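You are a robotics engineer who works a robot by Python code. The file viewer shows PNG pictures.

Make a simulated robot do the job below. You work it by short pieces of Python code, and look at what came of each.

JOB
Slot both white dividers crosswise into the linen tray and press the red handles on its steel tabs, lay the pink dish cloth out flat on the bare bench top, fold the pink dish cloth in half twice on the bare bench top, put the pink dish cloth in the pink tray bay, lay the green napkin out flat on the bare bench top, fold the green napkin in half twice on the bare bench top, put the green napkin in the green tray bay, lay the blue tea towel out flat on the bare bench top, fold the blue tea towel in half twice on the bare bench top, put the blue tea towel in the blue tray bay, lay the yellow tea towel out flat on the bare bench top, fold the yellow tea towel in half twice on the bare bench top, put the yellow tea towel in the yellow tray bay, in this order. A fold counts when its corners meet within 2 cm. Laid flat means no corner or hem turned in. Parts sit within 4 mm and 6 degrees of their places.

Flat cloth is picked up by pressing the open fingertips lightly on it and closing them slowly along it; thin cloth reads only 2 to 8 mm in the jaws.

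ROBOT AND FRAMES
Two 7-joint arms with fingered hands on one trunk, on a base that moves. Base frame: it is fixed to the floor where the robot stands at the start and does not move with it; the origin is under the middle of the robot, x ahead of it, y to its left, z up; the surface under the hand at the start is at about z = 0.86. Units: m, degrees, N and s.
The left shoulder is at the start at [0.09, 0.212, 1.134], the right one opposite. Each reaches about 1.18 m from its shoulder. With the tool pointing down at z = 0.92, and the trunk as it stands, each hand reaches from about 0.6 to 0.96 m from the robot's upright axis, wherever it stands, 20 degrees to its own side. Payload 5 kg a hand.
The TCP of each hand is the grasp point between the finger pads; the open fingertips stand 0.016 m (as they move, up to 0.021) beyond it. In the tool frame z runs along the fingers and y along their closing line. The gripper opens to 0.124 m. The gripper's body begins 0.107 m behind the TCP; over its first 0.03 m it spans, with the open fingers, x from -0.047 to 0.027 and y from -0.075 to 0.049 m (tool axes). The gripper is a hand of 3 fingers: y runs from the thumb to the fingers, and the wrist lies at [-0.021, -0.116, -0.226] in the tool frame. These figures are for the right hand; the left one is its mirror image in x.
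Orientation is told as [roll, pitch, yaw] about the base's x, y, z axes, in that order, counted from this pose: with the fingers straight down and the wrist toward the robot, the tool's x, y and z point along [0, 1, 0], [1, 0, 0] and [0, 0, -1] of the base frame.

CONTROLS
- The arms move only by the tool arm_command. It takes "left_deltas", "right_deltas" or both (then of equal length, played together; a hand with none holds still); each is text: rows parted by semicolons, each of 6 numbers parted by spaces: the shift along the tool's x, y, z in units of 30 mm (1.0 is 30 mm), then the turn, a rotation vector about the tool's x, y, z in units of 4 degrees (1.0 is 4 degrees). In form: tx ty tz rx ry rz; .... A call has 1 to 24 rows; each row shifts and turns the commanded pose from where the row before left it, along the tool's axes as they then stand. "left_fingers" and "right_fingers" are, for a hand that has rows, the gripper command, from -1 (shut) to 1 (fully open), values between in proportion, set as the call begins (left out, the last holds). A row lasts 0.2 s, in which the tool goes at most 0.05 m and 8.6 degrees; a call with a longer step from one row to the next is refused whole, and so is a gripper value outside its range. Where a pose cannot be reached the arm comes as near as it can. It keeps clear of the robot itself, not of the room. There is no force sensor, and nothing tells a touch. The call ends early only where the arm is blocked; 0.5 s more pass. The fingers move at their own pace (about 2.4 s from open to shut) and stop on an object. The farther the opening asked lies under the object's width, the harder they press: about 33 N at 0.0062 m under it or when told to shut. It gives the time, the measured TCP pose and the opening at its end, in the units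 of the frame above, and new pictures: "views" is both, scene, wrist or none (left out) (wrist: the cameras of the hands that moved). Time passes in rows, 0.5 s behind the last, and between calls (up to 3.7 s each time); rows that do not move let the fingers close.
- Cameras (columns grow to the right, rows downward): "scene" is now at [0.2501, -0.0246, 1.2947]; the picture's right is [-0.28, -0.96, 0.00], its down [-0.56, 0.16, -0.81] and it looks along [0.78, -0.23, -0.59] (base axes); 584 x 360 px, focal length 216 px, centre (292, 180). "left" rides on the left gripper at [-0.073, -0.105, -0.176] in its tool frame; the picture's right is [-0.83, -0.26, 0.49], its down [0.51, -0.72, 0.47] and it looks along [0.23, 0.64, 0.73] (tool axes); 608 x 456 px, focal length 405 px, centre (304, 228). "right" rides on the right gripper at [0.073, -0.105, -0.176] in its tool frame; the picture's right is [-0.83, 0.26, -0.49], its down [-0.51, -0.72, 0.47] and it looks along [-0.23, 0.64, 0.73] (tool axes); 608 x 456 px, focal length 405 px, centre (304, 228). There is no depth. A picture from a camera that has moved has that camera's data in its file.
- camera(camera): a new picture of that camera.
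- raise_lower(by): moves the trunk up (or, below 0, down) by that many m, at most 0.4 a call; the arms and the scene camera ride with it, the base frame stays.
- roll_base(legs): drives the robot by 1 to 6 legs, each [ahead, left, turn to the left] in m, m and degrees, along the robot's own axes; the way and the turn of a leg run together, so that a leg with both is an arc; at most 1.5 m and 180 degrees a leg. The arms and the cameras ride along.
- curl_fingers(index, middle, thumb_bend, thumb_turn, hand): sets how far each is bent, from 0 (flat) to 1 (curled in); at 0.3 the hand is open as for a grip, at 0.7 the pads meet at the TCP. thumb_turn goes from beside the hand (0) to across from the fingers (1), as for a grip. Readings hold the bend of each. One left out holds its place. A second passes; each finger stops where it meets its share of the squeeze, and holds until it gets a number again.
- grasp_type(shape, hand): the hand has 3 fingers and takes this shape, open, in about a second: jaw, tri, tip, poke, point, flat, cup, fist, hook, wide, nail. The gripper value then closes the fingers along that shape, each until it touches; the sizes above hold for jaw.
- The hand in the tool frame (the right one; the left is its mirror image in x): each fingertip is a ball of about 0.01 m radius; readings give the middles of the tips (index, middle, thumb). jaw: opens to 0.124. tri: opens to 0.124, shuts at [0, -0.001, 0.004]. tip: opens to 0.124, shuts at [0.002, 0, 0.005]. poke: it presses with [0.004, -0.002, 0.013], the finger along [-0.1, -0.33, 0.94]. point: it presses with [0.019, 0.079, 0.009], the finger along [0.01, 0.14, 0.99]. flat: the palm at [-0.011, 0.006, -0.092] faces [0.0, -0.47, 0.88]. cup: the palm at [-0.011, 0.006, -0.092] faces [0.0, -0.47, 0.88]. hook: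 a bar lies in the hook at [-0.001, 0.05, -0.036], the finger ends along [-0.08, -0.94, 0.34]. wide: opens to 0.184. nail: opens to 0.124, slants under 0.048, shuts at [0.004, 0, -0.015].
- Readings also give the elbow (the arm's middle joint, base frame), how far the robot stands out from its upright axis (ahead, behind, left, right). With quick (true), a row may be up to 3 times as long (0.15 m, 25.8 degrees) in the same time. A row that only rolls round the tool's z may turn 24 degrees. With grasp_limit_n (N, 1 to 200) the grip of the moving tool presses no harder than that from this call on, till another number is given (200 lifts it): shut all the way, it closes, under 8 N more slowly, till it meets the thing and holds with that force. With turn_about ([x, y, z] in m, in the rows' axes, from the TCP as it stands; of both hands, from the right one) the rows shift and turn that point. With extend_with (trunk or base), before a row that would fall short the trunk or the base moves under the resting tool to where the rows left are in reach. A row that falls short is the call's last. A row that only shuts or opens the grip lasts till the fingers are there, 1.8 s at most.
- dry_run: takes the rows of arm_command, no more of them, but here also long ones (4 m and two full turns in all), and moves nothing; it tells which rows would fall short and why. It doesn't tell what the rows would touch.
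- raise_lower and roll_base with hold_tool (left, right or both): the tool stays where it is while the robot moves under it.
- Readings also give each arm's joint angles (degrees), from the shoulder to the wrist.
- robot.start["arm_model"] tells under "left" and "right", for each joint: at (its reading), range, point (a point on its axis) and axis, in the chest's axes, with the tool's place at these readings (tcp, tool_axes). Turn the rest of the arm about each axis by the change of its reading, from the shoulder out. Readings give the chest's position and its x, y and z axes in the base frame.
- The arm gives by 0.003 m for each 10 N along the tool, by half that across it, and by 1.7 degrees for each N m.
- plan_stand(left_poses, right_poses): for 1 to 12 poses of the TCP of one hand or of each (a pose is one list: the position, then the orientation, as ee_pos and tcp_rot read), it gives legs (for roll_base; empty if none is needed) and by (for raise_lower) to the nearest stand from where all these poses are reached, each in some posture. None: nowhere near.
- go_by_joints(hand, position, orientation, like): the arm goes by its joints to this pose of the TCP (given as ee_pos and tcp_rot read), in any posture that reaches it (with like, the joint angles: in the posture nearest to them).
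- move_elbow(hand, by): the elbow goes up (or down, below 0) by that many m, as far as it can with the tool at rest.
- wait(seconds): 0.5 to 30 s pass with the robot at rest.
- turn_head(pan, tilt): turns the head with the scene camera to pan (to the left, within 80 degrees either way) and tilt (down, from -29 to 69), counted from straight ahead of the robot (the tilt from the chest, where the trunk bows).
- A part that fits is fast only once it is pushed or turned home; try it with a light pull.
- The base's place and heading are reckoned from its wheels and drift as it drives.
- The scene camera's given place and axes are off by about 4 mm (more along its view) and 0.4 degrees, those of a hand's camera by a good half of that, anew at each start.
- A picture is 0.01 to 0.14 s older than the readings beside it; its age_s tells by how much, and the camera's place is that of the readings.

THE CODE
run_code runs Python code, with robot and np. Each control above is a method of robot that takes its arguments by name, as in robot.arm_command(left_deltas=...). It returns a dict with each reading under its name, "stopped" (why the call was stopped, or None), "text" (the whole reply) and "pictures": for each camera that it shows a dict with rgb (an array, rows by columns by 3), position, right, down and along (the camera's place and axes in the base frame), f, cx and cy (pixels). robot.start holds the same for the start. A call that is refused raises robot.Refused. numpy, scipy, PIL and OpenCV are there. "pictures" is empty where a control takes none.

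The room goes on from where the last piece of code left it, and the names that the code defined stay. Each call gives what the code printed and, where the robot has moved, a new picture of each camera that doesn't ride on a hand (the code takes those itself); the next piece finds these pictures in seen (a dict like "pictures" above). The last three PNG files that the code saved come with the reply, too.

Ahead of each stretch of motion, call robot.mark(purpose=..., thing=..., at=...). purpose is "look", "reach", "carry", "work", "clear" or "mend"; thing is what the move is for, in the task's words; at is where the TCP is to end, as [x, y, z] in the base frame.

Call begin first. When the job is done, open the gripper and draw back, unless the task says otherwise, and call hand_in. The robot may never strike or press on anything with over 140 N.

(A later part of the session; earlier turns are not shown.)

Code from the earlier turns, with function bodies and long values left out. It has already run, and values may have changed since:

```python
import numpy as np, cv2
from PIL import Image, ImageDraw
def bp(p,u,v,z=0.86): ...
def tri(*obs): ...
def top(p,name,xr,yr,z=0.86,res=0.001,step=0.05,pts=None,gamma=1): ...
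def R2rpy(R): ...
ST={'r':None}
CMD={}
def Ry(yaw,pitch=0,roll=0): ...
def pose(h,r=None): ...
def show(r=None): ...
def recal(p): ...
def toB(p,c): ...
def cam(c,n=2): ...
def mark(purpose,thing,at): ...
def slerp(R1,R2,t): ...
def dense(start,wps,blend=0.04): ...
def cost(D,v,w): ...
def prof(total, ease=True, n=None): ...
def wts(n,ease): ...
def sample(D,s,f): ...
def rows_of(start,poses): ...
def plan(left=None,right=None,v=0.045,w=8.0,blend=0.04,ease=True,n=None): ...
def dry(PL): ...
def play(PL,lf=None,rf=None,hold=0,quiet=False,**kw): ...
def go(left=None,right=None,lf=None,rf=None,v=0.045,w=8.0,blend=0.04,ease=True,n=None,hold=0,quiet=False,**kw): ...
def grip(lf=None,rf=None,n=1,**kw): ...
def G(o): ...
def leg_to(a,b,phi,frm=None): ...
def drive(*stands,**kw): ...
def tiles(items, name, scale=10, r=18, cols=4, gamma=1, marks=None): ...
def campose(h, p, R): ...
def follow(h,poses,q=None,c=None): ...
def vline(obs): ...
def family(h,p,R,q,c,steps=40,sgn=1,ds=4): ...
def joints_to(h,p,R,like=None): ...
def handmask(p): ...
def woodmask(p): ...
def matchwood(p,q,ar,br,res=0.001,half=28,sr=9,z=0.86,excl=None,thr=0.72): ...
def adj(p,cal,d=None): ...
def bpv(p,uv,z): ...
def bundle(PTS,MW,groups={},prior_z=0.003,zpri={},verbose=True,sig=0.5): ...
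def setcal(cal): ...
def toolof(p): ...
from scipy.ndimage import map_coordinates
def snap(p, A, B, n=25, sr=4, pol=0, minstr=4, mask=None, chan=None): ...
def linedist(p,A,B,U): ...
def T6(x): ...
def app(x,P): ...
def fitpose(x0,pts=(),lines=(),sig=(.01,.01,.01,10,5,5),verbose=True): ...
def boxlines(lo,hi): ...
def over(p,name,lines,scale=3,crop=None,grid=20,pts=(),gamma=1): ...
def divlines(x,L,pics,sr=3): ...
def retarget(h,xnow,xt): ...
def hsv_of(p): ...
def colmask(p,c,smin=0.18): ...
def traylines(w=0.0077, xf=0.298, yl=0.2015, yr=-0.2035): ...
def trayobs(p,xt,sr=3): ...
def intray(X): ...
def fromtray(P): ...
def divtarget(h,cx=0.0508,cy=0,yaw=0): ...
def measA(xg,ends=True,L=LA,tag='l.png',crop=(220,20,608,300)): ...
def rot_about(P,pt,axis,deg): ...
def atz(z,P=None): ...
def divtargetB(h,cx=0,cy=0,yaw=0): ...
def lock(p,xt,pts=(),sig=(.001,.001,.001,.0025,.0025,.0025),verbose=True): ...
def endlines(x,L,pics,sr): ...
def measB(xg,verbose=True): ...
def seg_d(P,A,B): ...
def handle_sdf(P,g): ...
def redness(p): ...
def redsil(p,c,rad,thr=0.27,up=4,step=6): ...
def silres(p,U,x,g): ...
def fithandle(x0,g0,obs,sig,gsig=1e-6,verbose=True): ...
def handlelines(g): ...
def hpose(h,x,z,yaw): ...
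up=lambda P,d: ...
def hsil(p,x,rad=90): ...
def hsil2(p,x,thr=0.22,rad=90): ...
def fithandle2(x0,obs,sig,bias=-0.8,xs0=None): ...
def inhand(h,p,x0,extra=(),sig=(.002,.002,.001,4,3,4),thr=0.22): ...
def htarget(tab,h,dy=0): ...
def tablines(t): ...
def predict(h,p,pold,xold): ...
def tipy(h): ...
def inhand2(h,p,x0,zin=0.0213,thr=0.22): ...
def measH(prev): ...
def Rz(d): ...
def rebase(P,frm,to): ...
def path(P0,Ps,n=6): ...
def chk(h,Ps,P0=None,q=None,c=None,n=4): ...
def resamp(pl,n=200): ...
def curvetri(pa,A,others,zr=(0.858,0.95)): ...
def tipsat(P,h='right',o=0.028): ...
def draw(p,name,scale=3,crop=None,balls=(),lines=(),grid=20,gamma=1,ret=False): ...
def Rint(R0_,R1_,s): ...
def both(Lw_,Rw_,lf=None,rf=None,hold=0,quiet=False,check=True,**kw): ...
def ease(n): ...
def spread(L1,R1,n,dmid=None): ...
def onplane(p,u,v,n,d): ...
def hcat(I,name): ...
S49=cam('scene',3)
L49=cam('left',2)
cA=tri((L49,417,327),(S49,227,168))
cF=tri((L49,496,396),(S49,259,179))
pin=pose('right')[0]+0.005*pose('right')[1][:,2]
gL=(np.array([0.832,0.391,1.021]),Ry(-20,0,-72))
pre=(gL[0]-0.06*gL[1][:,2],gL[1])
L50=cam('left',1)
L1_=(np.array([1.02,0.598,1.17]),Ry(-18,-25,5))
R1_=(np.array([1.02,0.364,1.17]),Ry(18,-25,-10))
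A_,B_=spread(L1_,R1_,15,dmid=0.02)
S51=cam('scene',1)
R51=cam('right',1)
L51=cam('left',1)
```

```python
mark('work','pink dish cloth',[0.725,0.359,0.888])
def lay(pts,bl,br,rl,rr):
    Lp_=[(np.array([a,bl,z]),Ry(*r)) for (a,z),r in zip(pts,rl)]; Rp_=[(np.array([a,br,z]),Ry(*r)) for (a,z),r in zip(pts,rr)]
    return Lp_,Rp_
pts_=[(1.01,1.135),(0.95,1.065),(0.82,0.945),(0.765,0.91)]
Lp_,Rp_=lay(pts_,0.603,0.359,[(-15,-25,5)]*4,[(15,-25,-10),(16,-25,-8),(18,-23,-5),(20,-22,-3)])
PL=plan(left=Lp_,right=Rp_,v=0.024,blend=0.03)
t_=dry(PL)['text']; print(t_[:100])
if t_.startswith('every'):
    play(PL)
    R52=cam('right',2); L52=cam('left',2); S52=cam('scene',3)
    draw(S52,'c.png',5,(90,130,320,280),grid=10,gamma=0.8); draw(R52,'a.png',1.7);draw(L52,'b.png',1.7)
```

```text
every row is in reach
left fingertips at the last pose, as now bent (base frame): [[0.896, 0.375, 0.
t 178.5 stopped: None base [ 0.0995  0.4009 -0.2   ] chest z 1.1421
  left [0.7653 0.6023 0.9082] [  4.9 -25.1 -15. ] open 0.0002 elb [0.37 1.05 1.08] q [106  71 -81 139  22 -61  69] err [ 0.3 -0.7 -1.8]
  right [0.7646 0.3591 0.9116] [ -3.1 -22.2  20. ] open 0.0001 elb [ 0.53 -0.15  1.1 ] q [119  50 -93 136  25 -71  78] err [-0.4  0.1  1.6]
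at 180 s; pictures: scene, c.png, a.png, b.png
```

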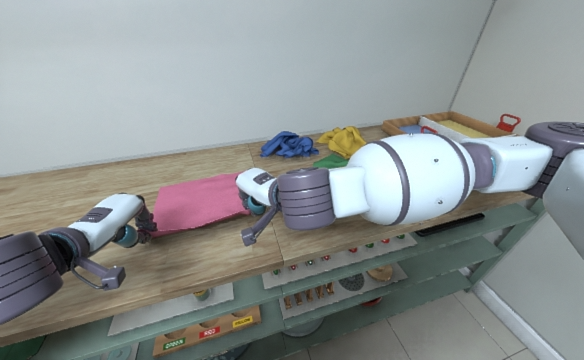

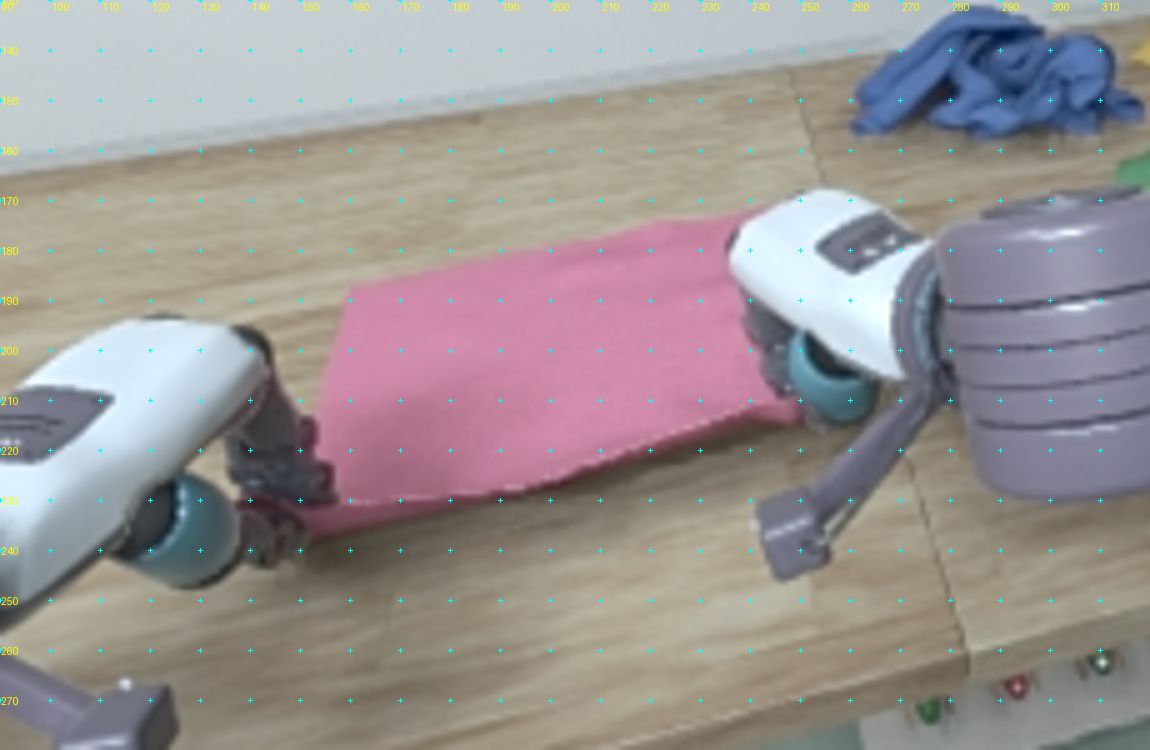

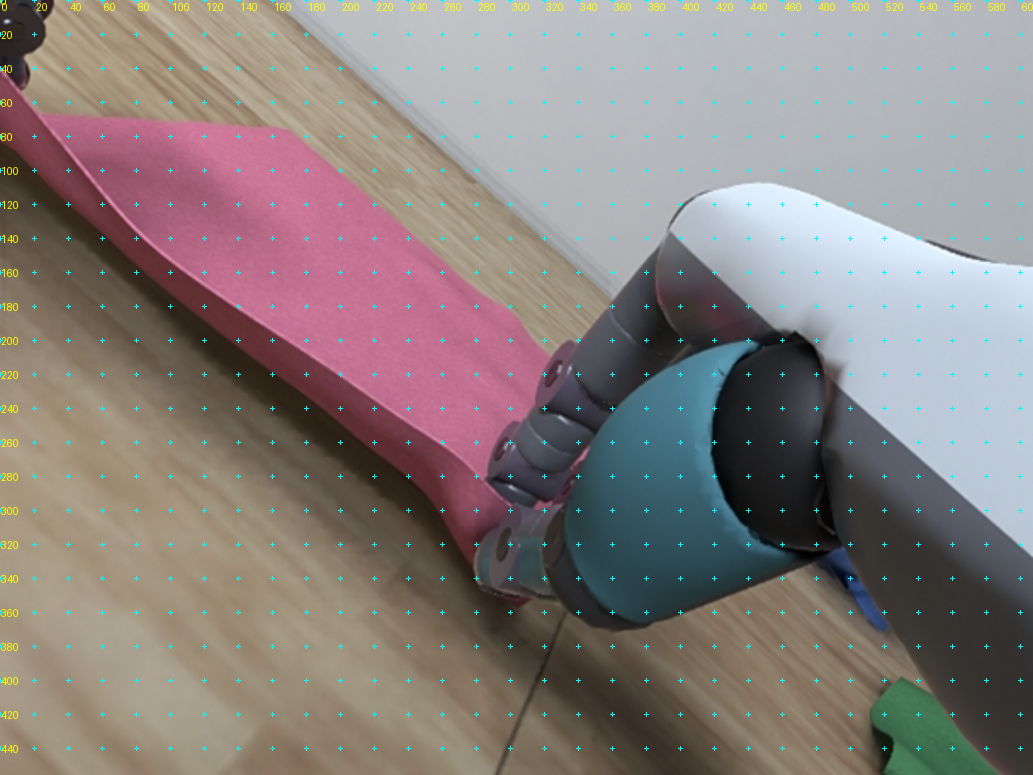

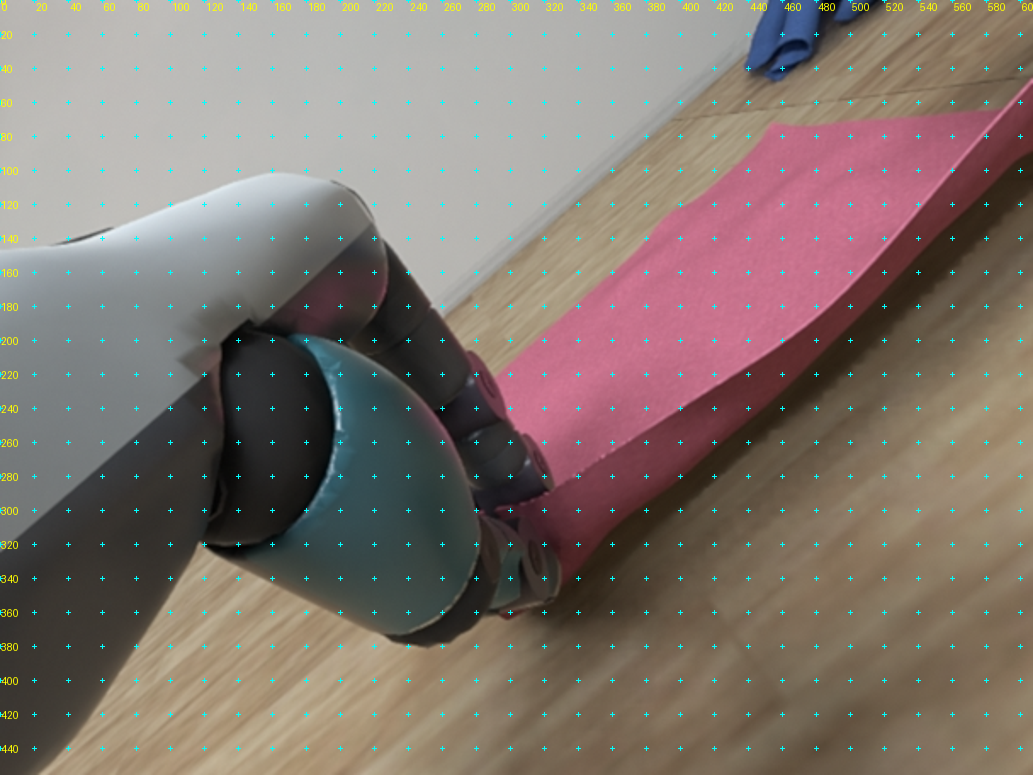

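```python
PL=plan(left=[(np.array([0.742,0.603,0.889]),Ry(-24,-22,3))],right=[(np.array([0.742,0.359,0.888]),Ry(25,-22,-3))],v=0.012)
t_=dry(PL)['text']; print(t_[:100])
if t_.startswith('every'):
    play(PL,quiet=True)
    mark('clear','pink dish cloth',[0.75,0.34,0.97])
    grip(lf=G(0.035),rf=G(0.035),n=2)
    R53=cam('right',1); L53=cam('left',1)
    hcat([draw(R53,'',2,(0,30,380,420),ret=True),draw(L53,'',2,(228,30,608,420),ret=True)],'a.png')
```

```text
every row is in reach
left fingertips at the last pose, as now bent (base frame): [[0.872, 0.381, 0.
t 183.0 stopped: None base [ 0.0995  0.4009 -0.2   ] chest z 1.1457
  left [0.7422 0.6026 0.8894] [  3.3 -22.1 -24.1] open 0.0361 elb [0.34 1.06 1.09] q [106  75 -84 138  28 -48  61] err [ 0.2 -0.4  0.4]
  right [0.741  0.3598 0.8889] [ -2.9 -22.2  24.9] open 0.0336 elb [ 0.51 -0.17  1.09] q [116  52 -94 138  21 -66  76] err [-1.   0.8  0.9]
at 183 s; pictures: scene, a.png
```

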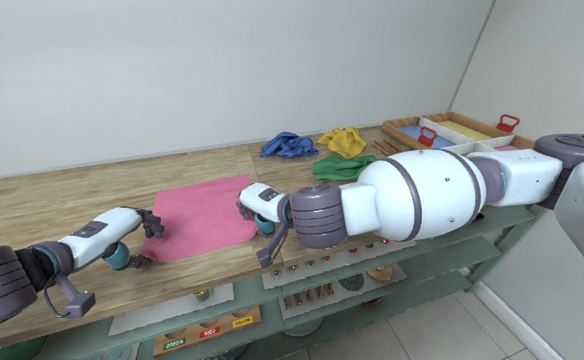

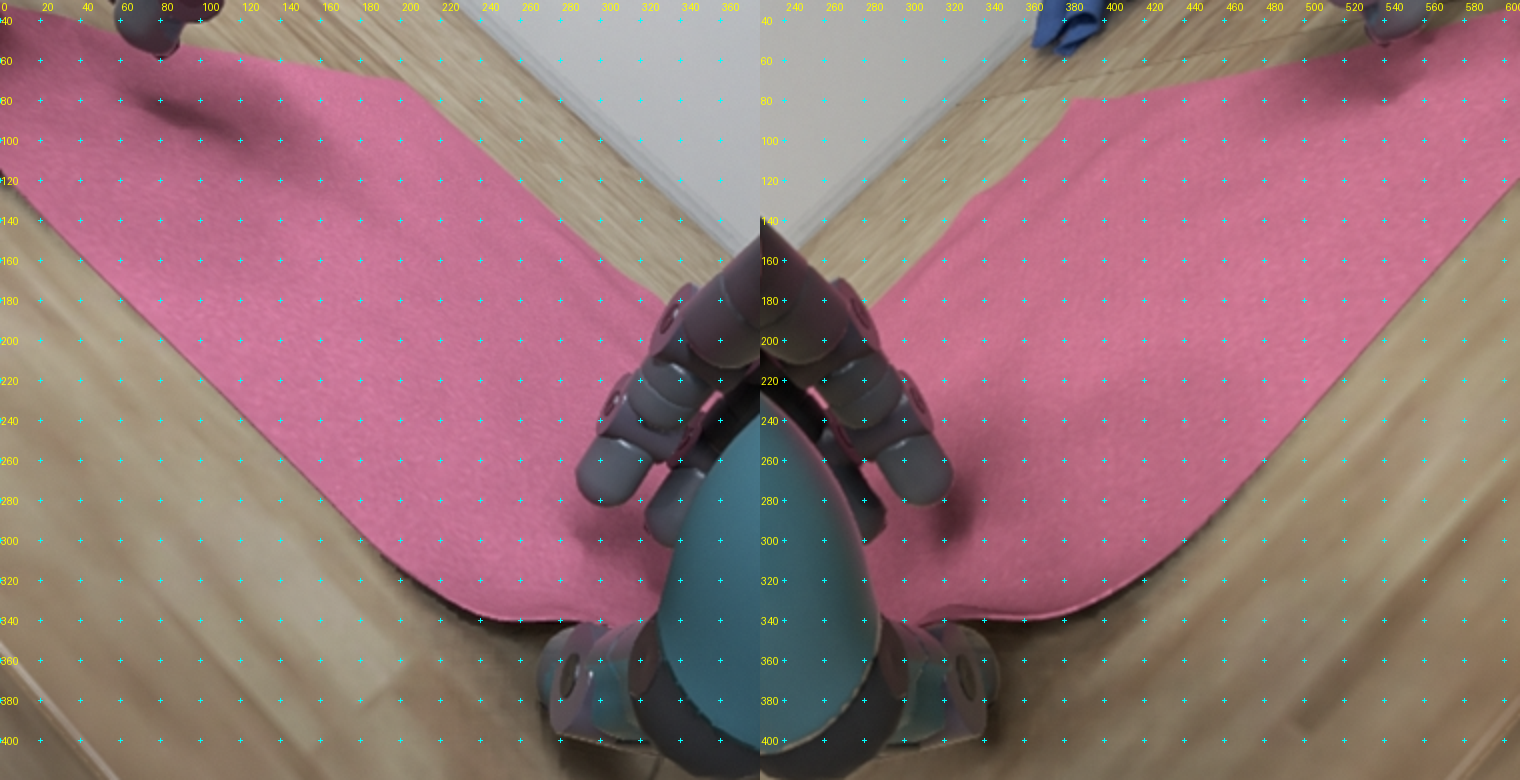

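```python
mark('clear','pink dish cloth',[0.82,0.33,0.99])
PL=plan(left=[(np.array([0.728,0.648,0.895]),Ry(-28,-18,0)),(np.array([0.75,0.655,0.95]),Ry(-28,-10)),(np.array([0.82,0.63,0.99]),Ry(-25,0))],
        right=[(np.array([0.728,0.314,0.895]),Ry(29,-18,0)),(np.array([0.75,0.307,0.95]),Ry(29,-10)),(np.array([0.82,0.33,0.99]),Ry(25,0))],v=0.025,blend=0.025)
t_=dry(PL)['text']; print(t_[:100])
if t_.startswith('every'):
    play(PL,lf=G(0.052),rf=G(0.052))
    R54=cam('right',3); L54=cam('left',3); S54=cam('scene',5)
    top(S54,'c.png',(0.66,1.06),(0.27,0.69),z=0.861,res=0.0004); hcat([draw(R54,'',1.2,ret=True),draw(L54,'',1.2,ret=True)],'a.png')
```

```text
every row is in reach
left fingertips at the last pose, as now bent (base frame): [[0.969, 0.371, 0.
t 185.3 stopped: None base [ 0.0994  0.4009 -0.2   ] chest z 1.1418
  left [0.8183 0.63   0.9916] [  0.3   0.2 -25.1] open 0.0506 elb [0.43 1.03 1.14] q [126  64 -81 116  77 -67  30] err [-1.7 -0.   1.6]
  right [0.8178 0.3298 0.9881] [ 0.1  0.1 25.1] open 0.0508 elb [ 0.53 -0.14  1.2 ] q [136  47 -93 117  72 -65  50] err [-2.2 -0.2 -1.9]
at 185 s; pictures: scene, c.png, a.png
```

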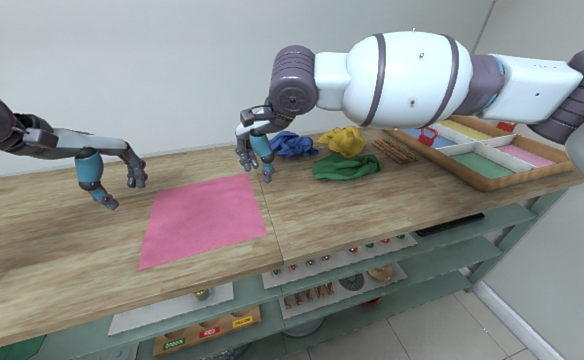

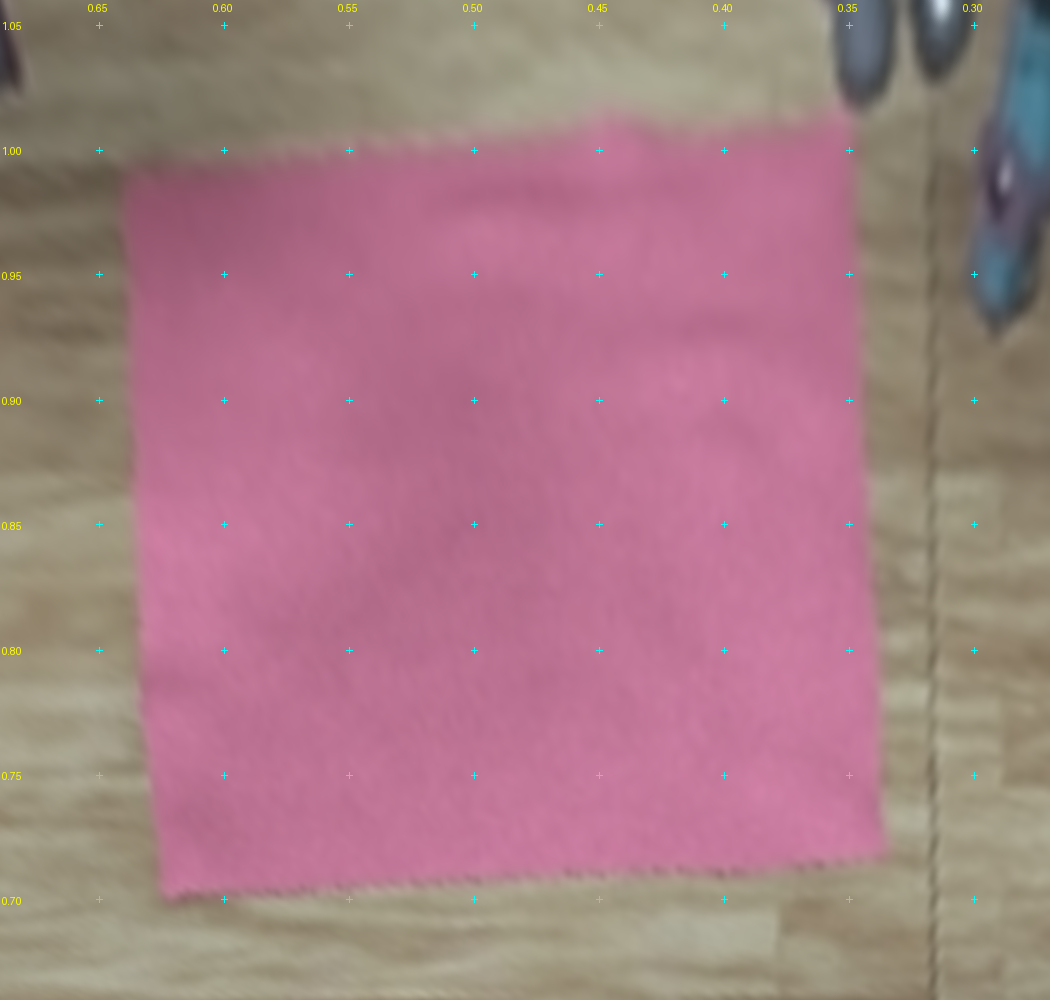

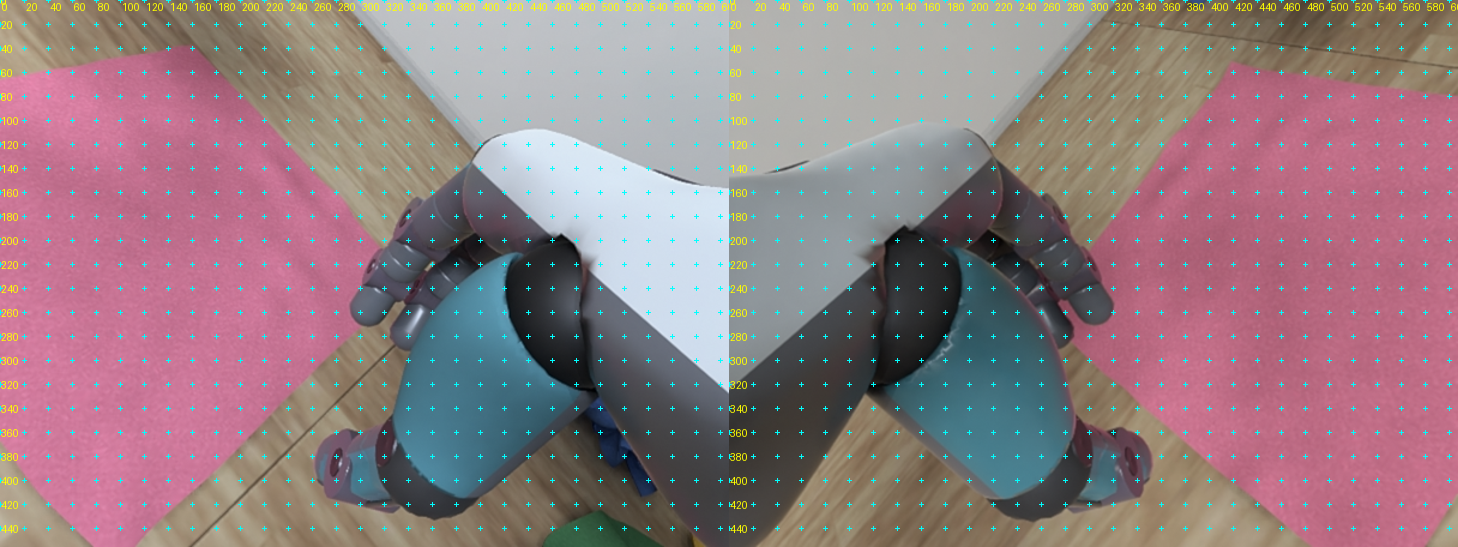

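```python
def edgepts(p,col,z=0.861,minarea=300):
    """outline points of the cloth that border on bench wood, on plane z"""
    m=np.asarray(colmask(p,col)).astype(np.uint8)
    m=cv2.morphologyEx(m,cv2.MORPH_OPEN,np.ones((3,3),np.uint8))
    n_,lab,st_,_=cv2.connectedComponentsWithStats(m)
    if n_<2: return np.zeros((0,3))
    k_=1+np.argmax(st_[1:,4]); m=(lab==k_).astype(np.uint8)
    im=np.asarray(p['rgb'],float); S=4
    ch_={'pink':im[...,0]-im[...,1],'green':im[...,1]-im[...,0],'blue':im[...,2]-im[...,0],'yellow':im[...,1]-im[...,2]}[col]/(im.sum(2)/3+10)
    ch_=cv2.GaussianBlur(ch_,(0,0),0.7)
    cs,_=cv2.findContours(m,cv2.RETR_EXTERNAL,cv2.CHAIN_APPROX_NONE); c_=max(cs,key=len)[:,0,:].astype(float)
    out=[]; H_,W_=m.shape; N=len(c_)
    for i in range(N):
        t_=c_[(i+3)%N]-c_[(i-3)%N]; 
        if np.linalg.norm(t_)<1: continue
        nrm=np.array([-t_[1],t_[0]])/np.linalg.norm(t_)
        s=np.linspace(-4,4,33); q_=c_[i]+s[:,None]*nrm
        if q_[:,0].min()<1 or q_[:,1].min()<1 or q_[:,0].max()>W_-2 or q_[:,1].max()>H_-2: continue
        if m[int(round(q_[0,1])),int(round(q_[0,0]))]==0: q_=q_[::-1]
        o_=im[int(round(q_[-1,1])),int(round(q_[-1,0]))]
        if not (o_[0]>o_[1]>o_[2] and o_[0]-o_[2]>0.12*o_[0] and o_[0]-o_[1]<0.25*o_[0]): continue
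        v_=map_coordinates(ch_,[q_[:,1],q_[:,0]],order=1); th=(v_[:4].mean()+v_[-4:].mean())/2
        j=np.where((v_[:-1]>=th)&(v_[1:]<th))[0]
        if len(j)!=1: continue
        j=j[0]; f_=(v_[j]-th)/(v_[j]-v_[j+1]); uv=q_[j]*(1-f_)+q_[j+1]*f_+PXO
        out.append(bp(p,uv[0],uv[1],z))
    return np.array(out)
PXO=0.5
def quadfit(pts,guess,tol=0.012):
    g=np.array(guess,float)
    for it in range(3):
        Ls=[]
        for i in range(4):
            a_,b_=g[i],g[(i+1)%4]; d=(b_-a_)/np.linalg.norm(b_-a_); nn=np.array([-d[1],d[0]])
            s=(pts[:,:2]-a_)@d; e=(pts[:,:2]-a_)@nn
            k_=(s>0.008)&(s<np.linalg.norm(b_-a_)-0.008)&(abs(e)<tol)
            if k_.sum()>8:
                co=np.polyfit(s[k_],e[k_],1); a2=a_+nn*co[1]; d2=d+nn*co[0]
            else: a2,d2=a_,d
            Ls.append((a2,d2,k_.sum()))
        for i in range(4):
            (a1,d1,_),(a2,d2,_)=Ls[i-1],Ls[i]; t_=np.linalg.solve(np.c_[d1,-d2],a2-a1); g[i]=a1+d1*t_[0]
        tol=max(0.005,tol*0.6)
    return g,[l[2] for l in Ls]
g0=[(0.701,0.625),(0.718,0.335),(1.012,0.35),(0.99,0.64)]
E={n:edgepts(p_,'pink') for n,p_ in dict(S=S54,L=L54,R=R54).items()}
for n,e in E.items(): print(n,len(e),np.round(quadfit(e,g0)[0],4).tolist(),quadfit(e,g0)[1])
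Q,_=quadfit(np.vstack(list(E.values())),g0); print(np.round(Q,4),[round(np.linalg.norm(Q[i]-Q[i-1]),4) for i in range(4)])
def plotpts(E,name,ar,br,res=0.0004,polys=()):
    I=Image.new('RGB',(int((br[1]-br[0])/res),int((ar[1]-ar[0])/res)),(30,30,30)); d=ImageDraw.Draw(I)
    f=lambda x:((br[1]-x[1])/res,(ar[1]-x[0])/res)
    for a in np.arange(np.ceil(ar[0]*20)/20,ar[1],0.05): d.line([f((a,br[0])),f((a,br[1]))],fill=(60,60,60)); d.text((0,f((a,0))[1]),'%.2f'%a)
    for b in np.arange(np.ceil(br[0]*20)/20,br[1],0.05): d.line([f((ar[0],b)),f((ar[1],b))],fill=(60,60,60)); d.text((f((0,b))[0],0),'%.2f'%b)
    for (n,e),c_ in zip(E.items(),[(255,255,0),(255,80,80),(80,255,80),(80,160,255),(255,255,255)]):
        for x in e: u,v=f(x); d.ellipse([u-1,v-1,u+1,v+1],fill=c_)
    I.save(name)
plotpts(E,'a.png',(0.66,1.06),(0.28,0.68))
```

```text
S 351 [[0.701, 0.6281], [0.7153, 0.3358], [1.0129, 0.3497], [0.9925, 0.6422]] [np.int64(123), np.int64(58), np.int64(82), np.int64(74)]
L 589 [[0.6997, 0.6283], [0.7197, 0.3383], [1.0108, 0.3508], [0.9957, 0.643]] [np.int64(35), np.int64(179), np.int64(157), np.int64(199)]
R 603 [[0.6961, 0.6298], [0.7152, 0.3355], [1.0125, 0.3515], [0.9916, 0.6415]] [np.int64(80), np.int64(191), np.int64(170), np.int64(153)]
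[[0.701  0.6286]
 [0.7147 0.3358]
 [1.0121 0.3514]
 [0.9927 0.6422]] [np.float64(0.2921), np.float64(0.2931), np.float64(0.2978), np.float64(0.2915)]
at 185 s; pictures: a.png
```

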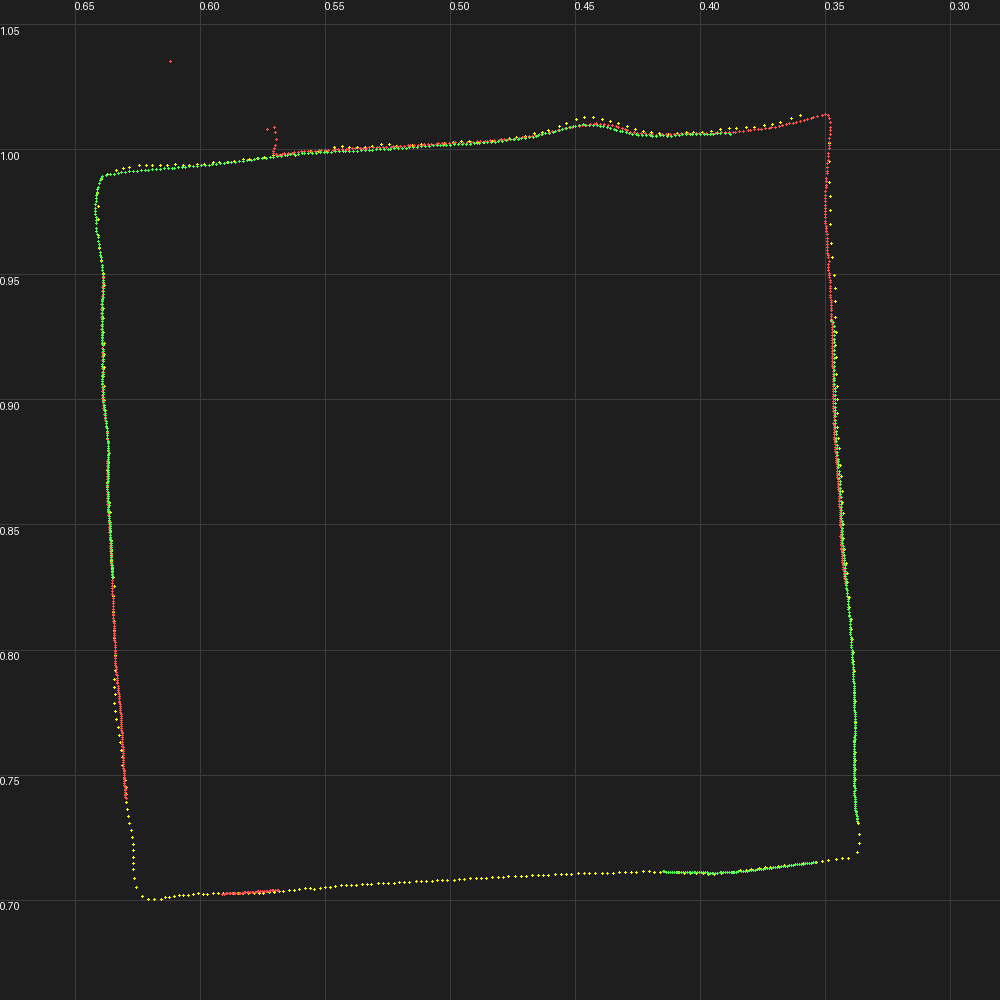

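```python
def press_on(tg,zc=0.877,defl=0.0038,lf=None,rf=None,via=None,v=0.03,**kw):
    """tg: {hand:(xy,R)}; come down to 8 mm over contact, correct the pose error, then press by defl"""
    pre={h:[*( (via or {}).get(h,[]) ),(np.r_[p[:2],zc+0.035],R),(np.r_[p[:2],zc+0.008],R)] for h,(p,R) in tg.items()}
    PL=plan(v=v,blend=0.02,**pre); t_=dry(PL)['text']
    if not t_.startswith('every'): print(t_[:600]); return False
    play(PL,lf=lf,rf=rf,quiet=True,**kw)
    fin={}
    for h,(p,R) in tg.items():
        e=pose(h)[0]-CMD[h][0]; print(h,'free err',np.round(e*1000,1),'rpy',np.round(R2rpy(pose(h)[1]),1))
        fin[h]=[(np.r_[p[:2]-0.6*e[:2],zc-defl-0.7*e[2]],R)]
    go(n=2,**fin); return True
mL=(Q[0]+Q[3])/2; mR=(Q[1]+np.array([1.0095,0.3513]))/2; u_=(mL-mR)/np.linalg.norm(mL-mR)
pL=mL-0.026*u_; pR=mR+0.026*u_; print(pL,pR)
mark('reach','pink dish cloth',[*pR,0.877])
press_on({'left':(pL,Ry(2.8,-0.8)),'right':(pR,Ry(2.8,-0.8))},grasp_limit_n=15)
print(ST['r']['left_fingertips'],ST['r']['right_fingertips'])
```

```text
[0.8482 0.6094] [0.8607 0.3695]
left free err [-1.3 -0.5  1.1] rpy [-0.2 -0.9  3.1]
right free err [ 1.2  0.5 -1.1] rpy [-0.  -0.9  3.1]
t 187.9 stopped: None base [ 0.0995  0.4009 -0.2   ] chest z 1.1422
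  left [0.8477 0.6084 0.8758] [-0.2 -0.7  3. ] open 0.0513 elb [0.48 0.99 1.1 ] q [118  57 -86 117  52 -74  69] err [-1.2 -1.3  3.4]
  right [0.8608 0.3694 0.8771] [ 0.1 -0.7  2.6] open 0.0508 elb [ 0.59 -0.07  1.15] q [128  37 -99 112  53 -74  80] err [0.8 0.1 3.1]
[[-0.0093, 0.0363, 0.0049], [0.0157, 0.0352, 0.005], [0.0011, -0.0368, 0.0036]] [[0.0093, 0.0364, 0.0051], [-0.0152, 0.0362, 0.0044], [0.0004, -0.0356, 0.0043]]
at 188 s; pictures: scene
```

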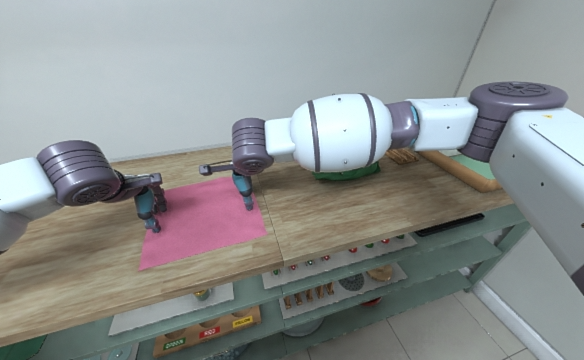

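```python
mark('work','pink dish cloth',[*pR,0.877])
PLq=up(CMD['left'],-0.0012)
both([PLq]*11,[CMD['right']]*11,lf=-1,rf=-1,check=False,grasp_limit_n=7.5)
print(ST['r']['left_fingertips'],ST['r']['right_fingertips'])
R55=cam('right',3); L55=cam('left',3); S55=cam('scene',4)
hcat([draw(R55,'',2,(0,30,380,420),ret=True),draw(L55,'',2,(228,30,608,420),ret=True)],'a.png')
E2={n:edgepts(p_,'pink') for n,p_ in dict(S=S55,L=L55,R=R55).items()}; E2['old']=E['S']
plotpts(E2,'b.png',(0.66,1.06),(0.28,0.68))
```

```text
t 190.6 stopped: None base [ 0.0995  0.4009 -0.2   ] chest z 1.143
  left [0.8477 0.6077 0.8763] [ 0.1 -0.6  2.7] open 0.0002 elb [0.48 0.99 1.1 ] q [118  57 -86 117  52 -74  68] err [-1.3 -2.   5.1]
  right [0.8596 0.3695 0.8778] [ 0.  -0.9  2.7] open 0.0 elb [ 0.59 -0.07  1.15] q [128  37 -99 112  53 -74  80] err [-0.5  0.2  3.8]
[[-0.0089, 0.0035, 0.0054], [0.015, 0.0032, 0.005], [0.0001, -0.0151, 0.0048]] [[0.0093, 0.0043, 0.0056], [-0.0153, 0.0028, 0.0054], [0.0013, -0.0137, 0.0045]]
at 191 s; pictures: scene, a.png, b.png
```

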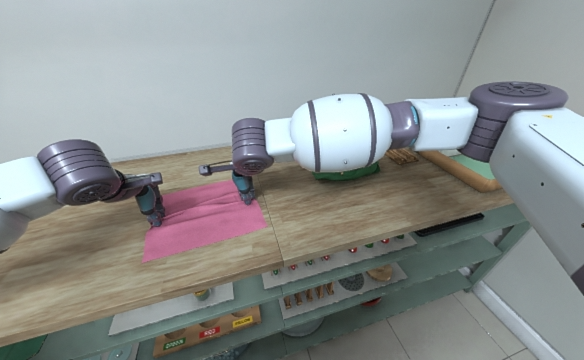

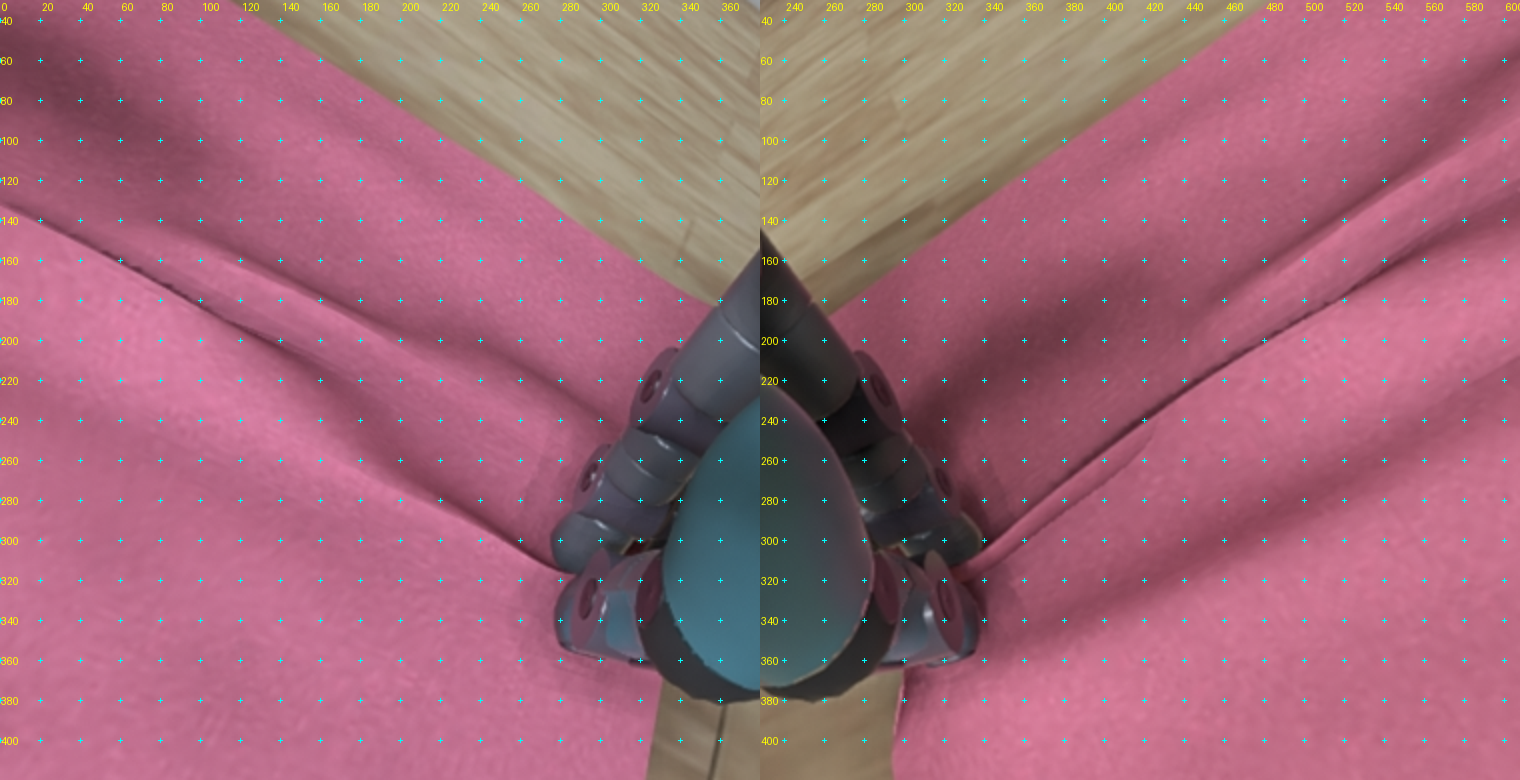

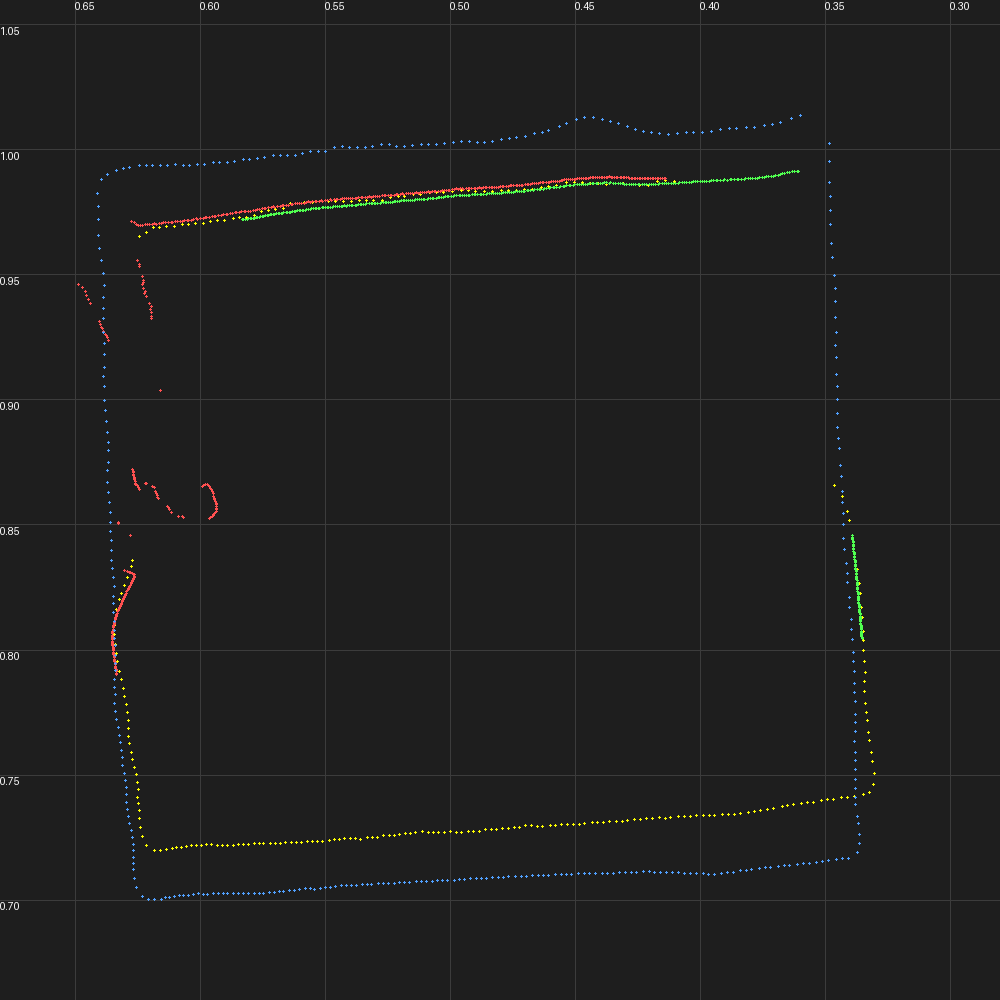

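```python
go(left=[(np.array([0.852,0.606,0.915]),Ry(2.8,-3))],right=[(np.array([0.863,0.372,0.915]),Ry(2.8,-3))],lf=-1,rf=-1,v=0.012,grasp_limit_n=15)
print(ST['r']['left_fingertips'],ST['r']['right_fingertips'])
R56=cam('right',2); L56=cam('left',2); S56=cam('scene',3)
hcat([draw(R56,'',2,(0,30,380,450),ret=True),draw(L56,'',2,(228,30,608,450),ret=True)],'a.png')
draw(S56,'c.png',6,(110,150,300,280),grid=10,gamma=0.8)
```

```text
t 192.9 stopped: None base [ 0.0996  0.4009 -0.2   ] chest z 1.139
  left [0.8525 0.6053 0.9158] [-0.1 -3.   2.9] open 0.0002 elb [0.48 0.99 1.11] q [121  57 -85 119  53 -76  68] err [ 0.5 -0.7  0.8]
  right [0.8638 0.3715 0.9147] [ 0.2 -3.   2.7] open 0.0 elb [ 0.59 -0.07  1.17] q [131  37 -97 113  54 -75  80] err [ 0.8 -0.5 -0.3]
[[-0.0082, 0.0039, 0.0056], [0.0164, 0.0009, 0.0041], [0.0006, -0.0133, 0.0048]] [[0.0083, 0.001, 0.0041], [-0.0159, 0.0008, 0.0039], [-0.0009, -0.0083, 0.0041]]
at 196 s; pictures: scene, a.png, c.png
```

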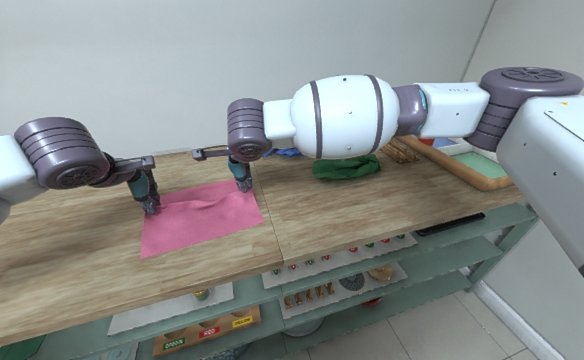

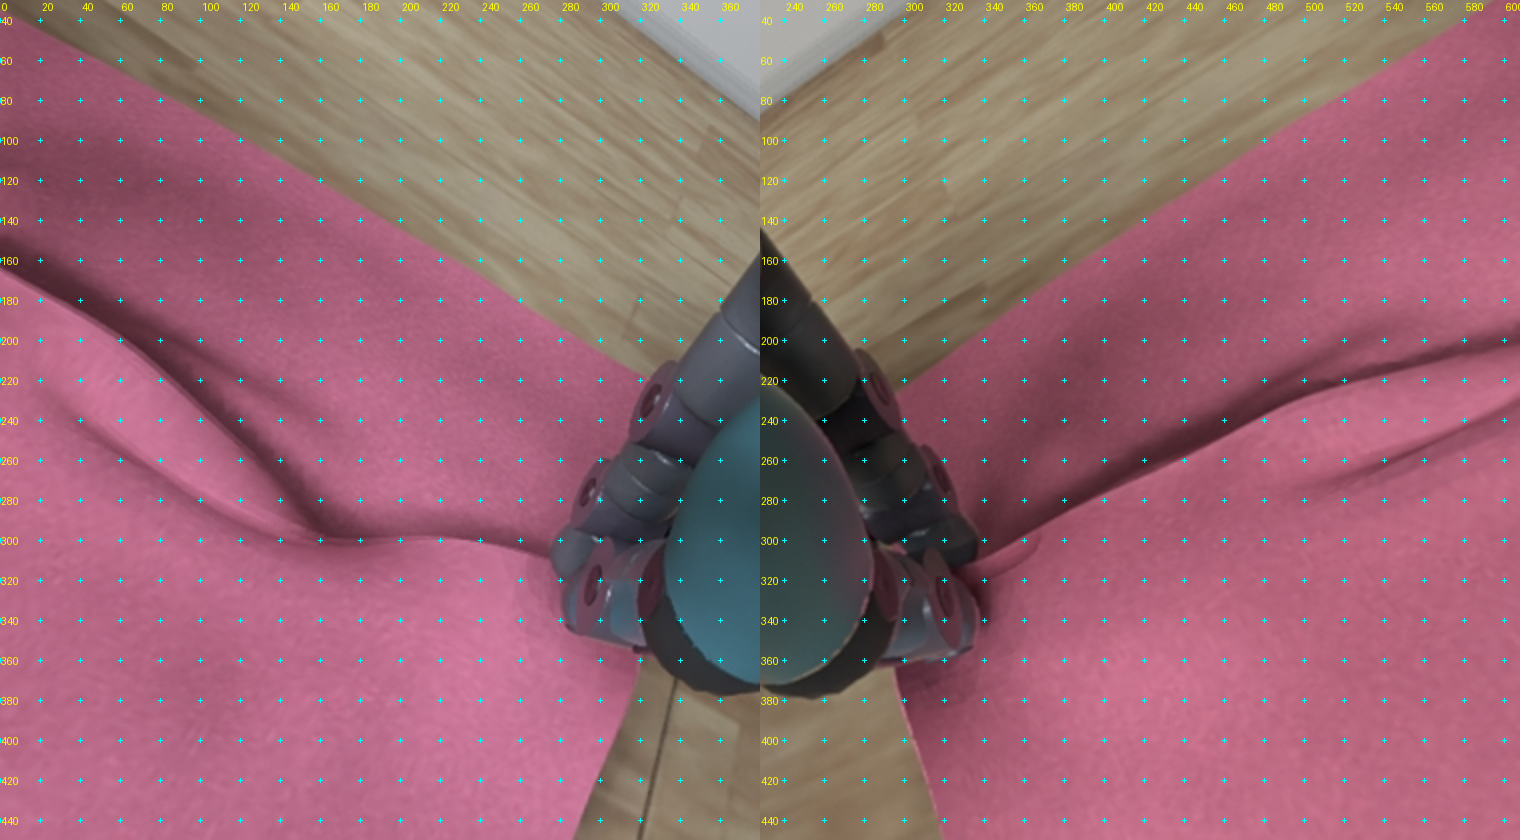

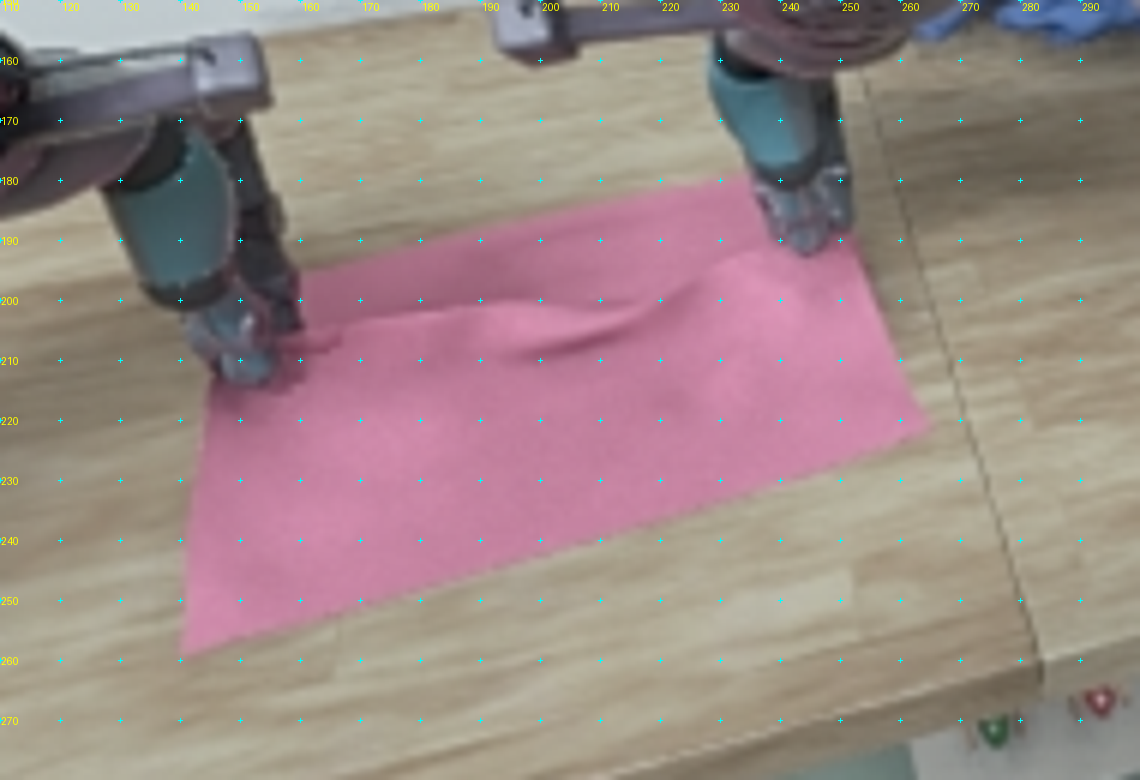

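```python
mark('work','pink dish cloth',[0.92,0.37,1.03])
go(left=[(np.array([0.87,0.608,0.975]),Ry(0,-8)),(np.array([0.92,0.609,1.03]),Ry(0,-15))],right=[(np.array([0.875,0.371,0.975]),Ry(2,-8)),(np.array([0.92,0.370,1.03]),Ry(0,-15))],v=0.02,hold=1)
R57=cam('right',1); L57=cam('left',1); S57=cam('scene',3)
hcat([draw(R57,'',1.8,(0,30,400,456),ret=True),draw(L57,'',1.8,(208,30,608,456),ret=True)],'a.png')
draw(S57,'c.png',7,(120,110,280,220),grid=10,gamma=0.8)
```

```text
t 198.0 stopped: None base [ 0.0995  0.4009 -0.2   ] chest z 1.1391
  left [0.9185 0.6071 1.0313] [  0.1 -15.1   0. ] open 0.0002 elb [0.5  0.98 1.15] q [126  55 -81 114  50 -72  63] err [-1.5 -1.9  1.3]
  right [0.918  0.3686 1.0306] [  0.1 -15.1   0.2] open 0.0 elb [ 0.59 -0.06  1.22] q [136  36 -94 110  50 -76  80] err [-2.  -1.4  0.6]
at 199 s; pictures: scene, a.png, c.png
```

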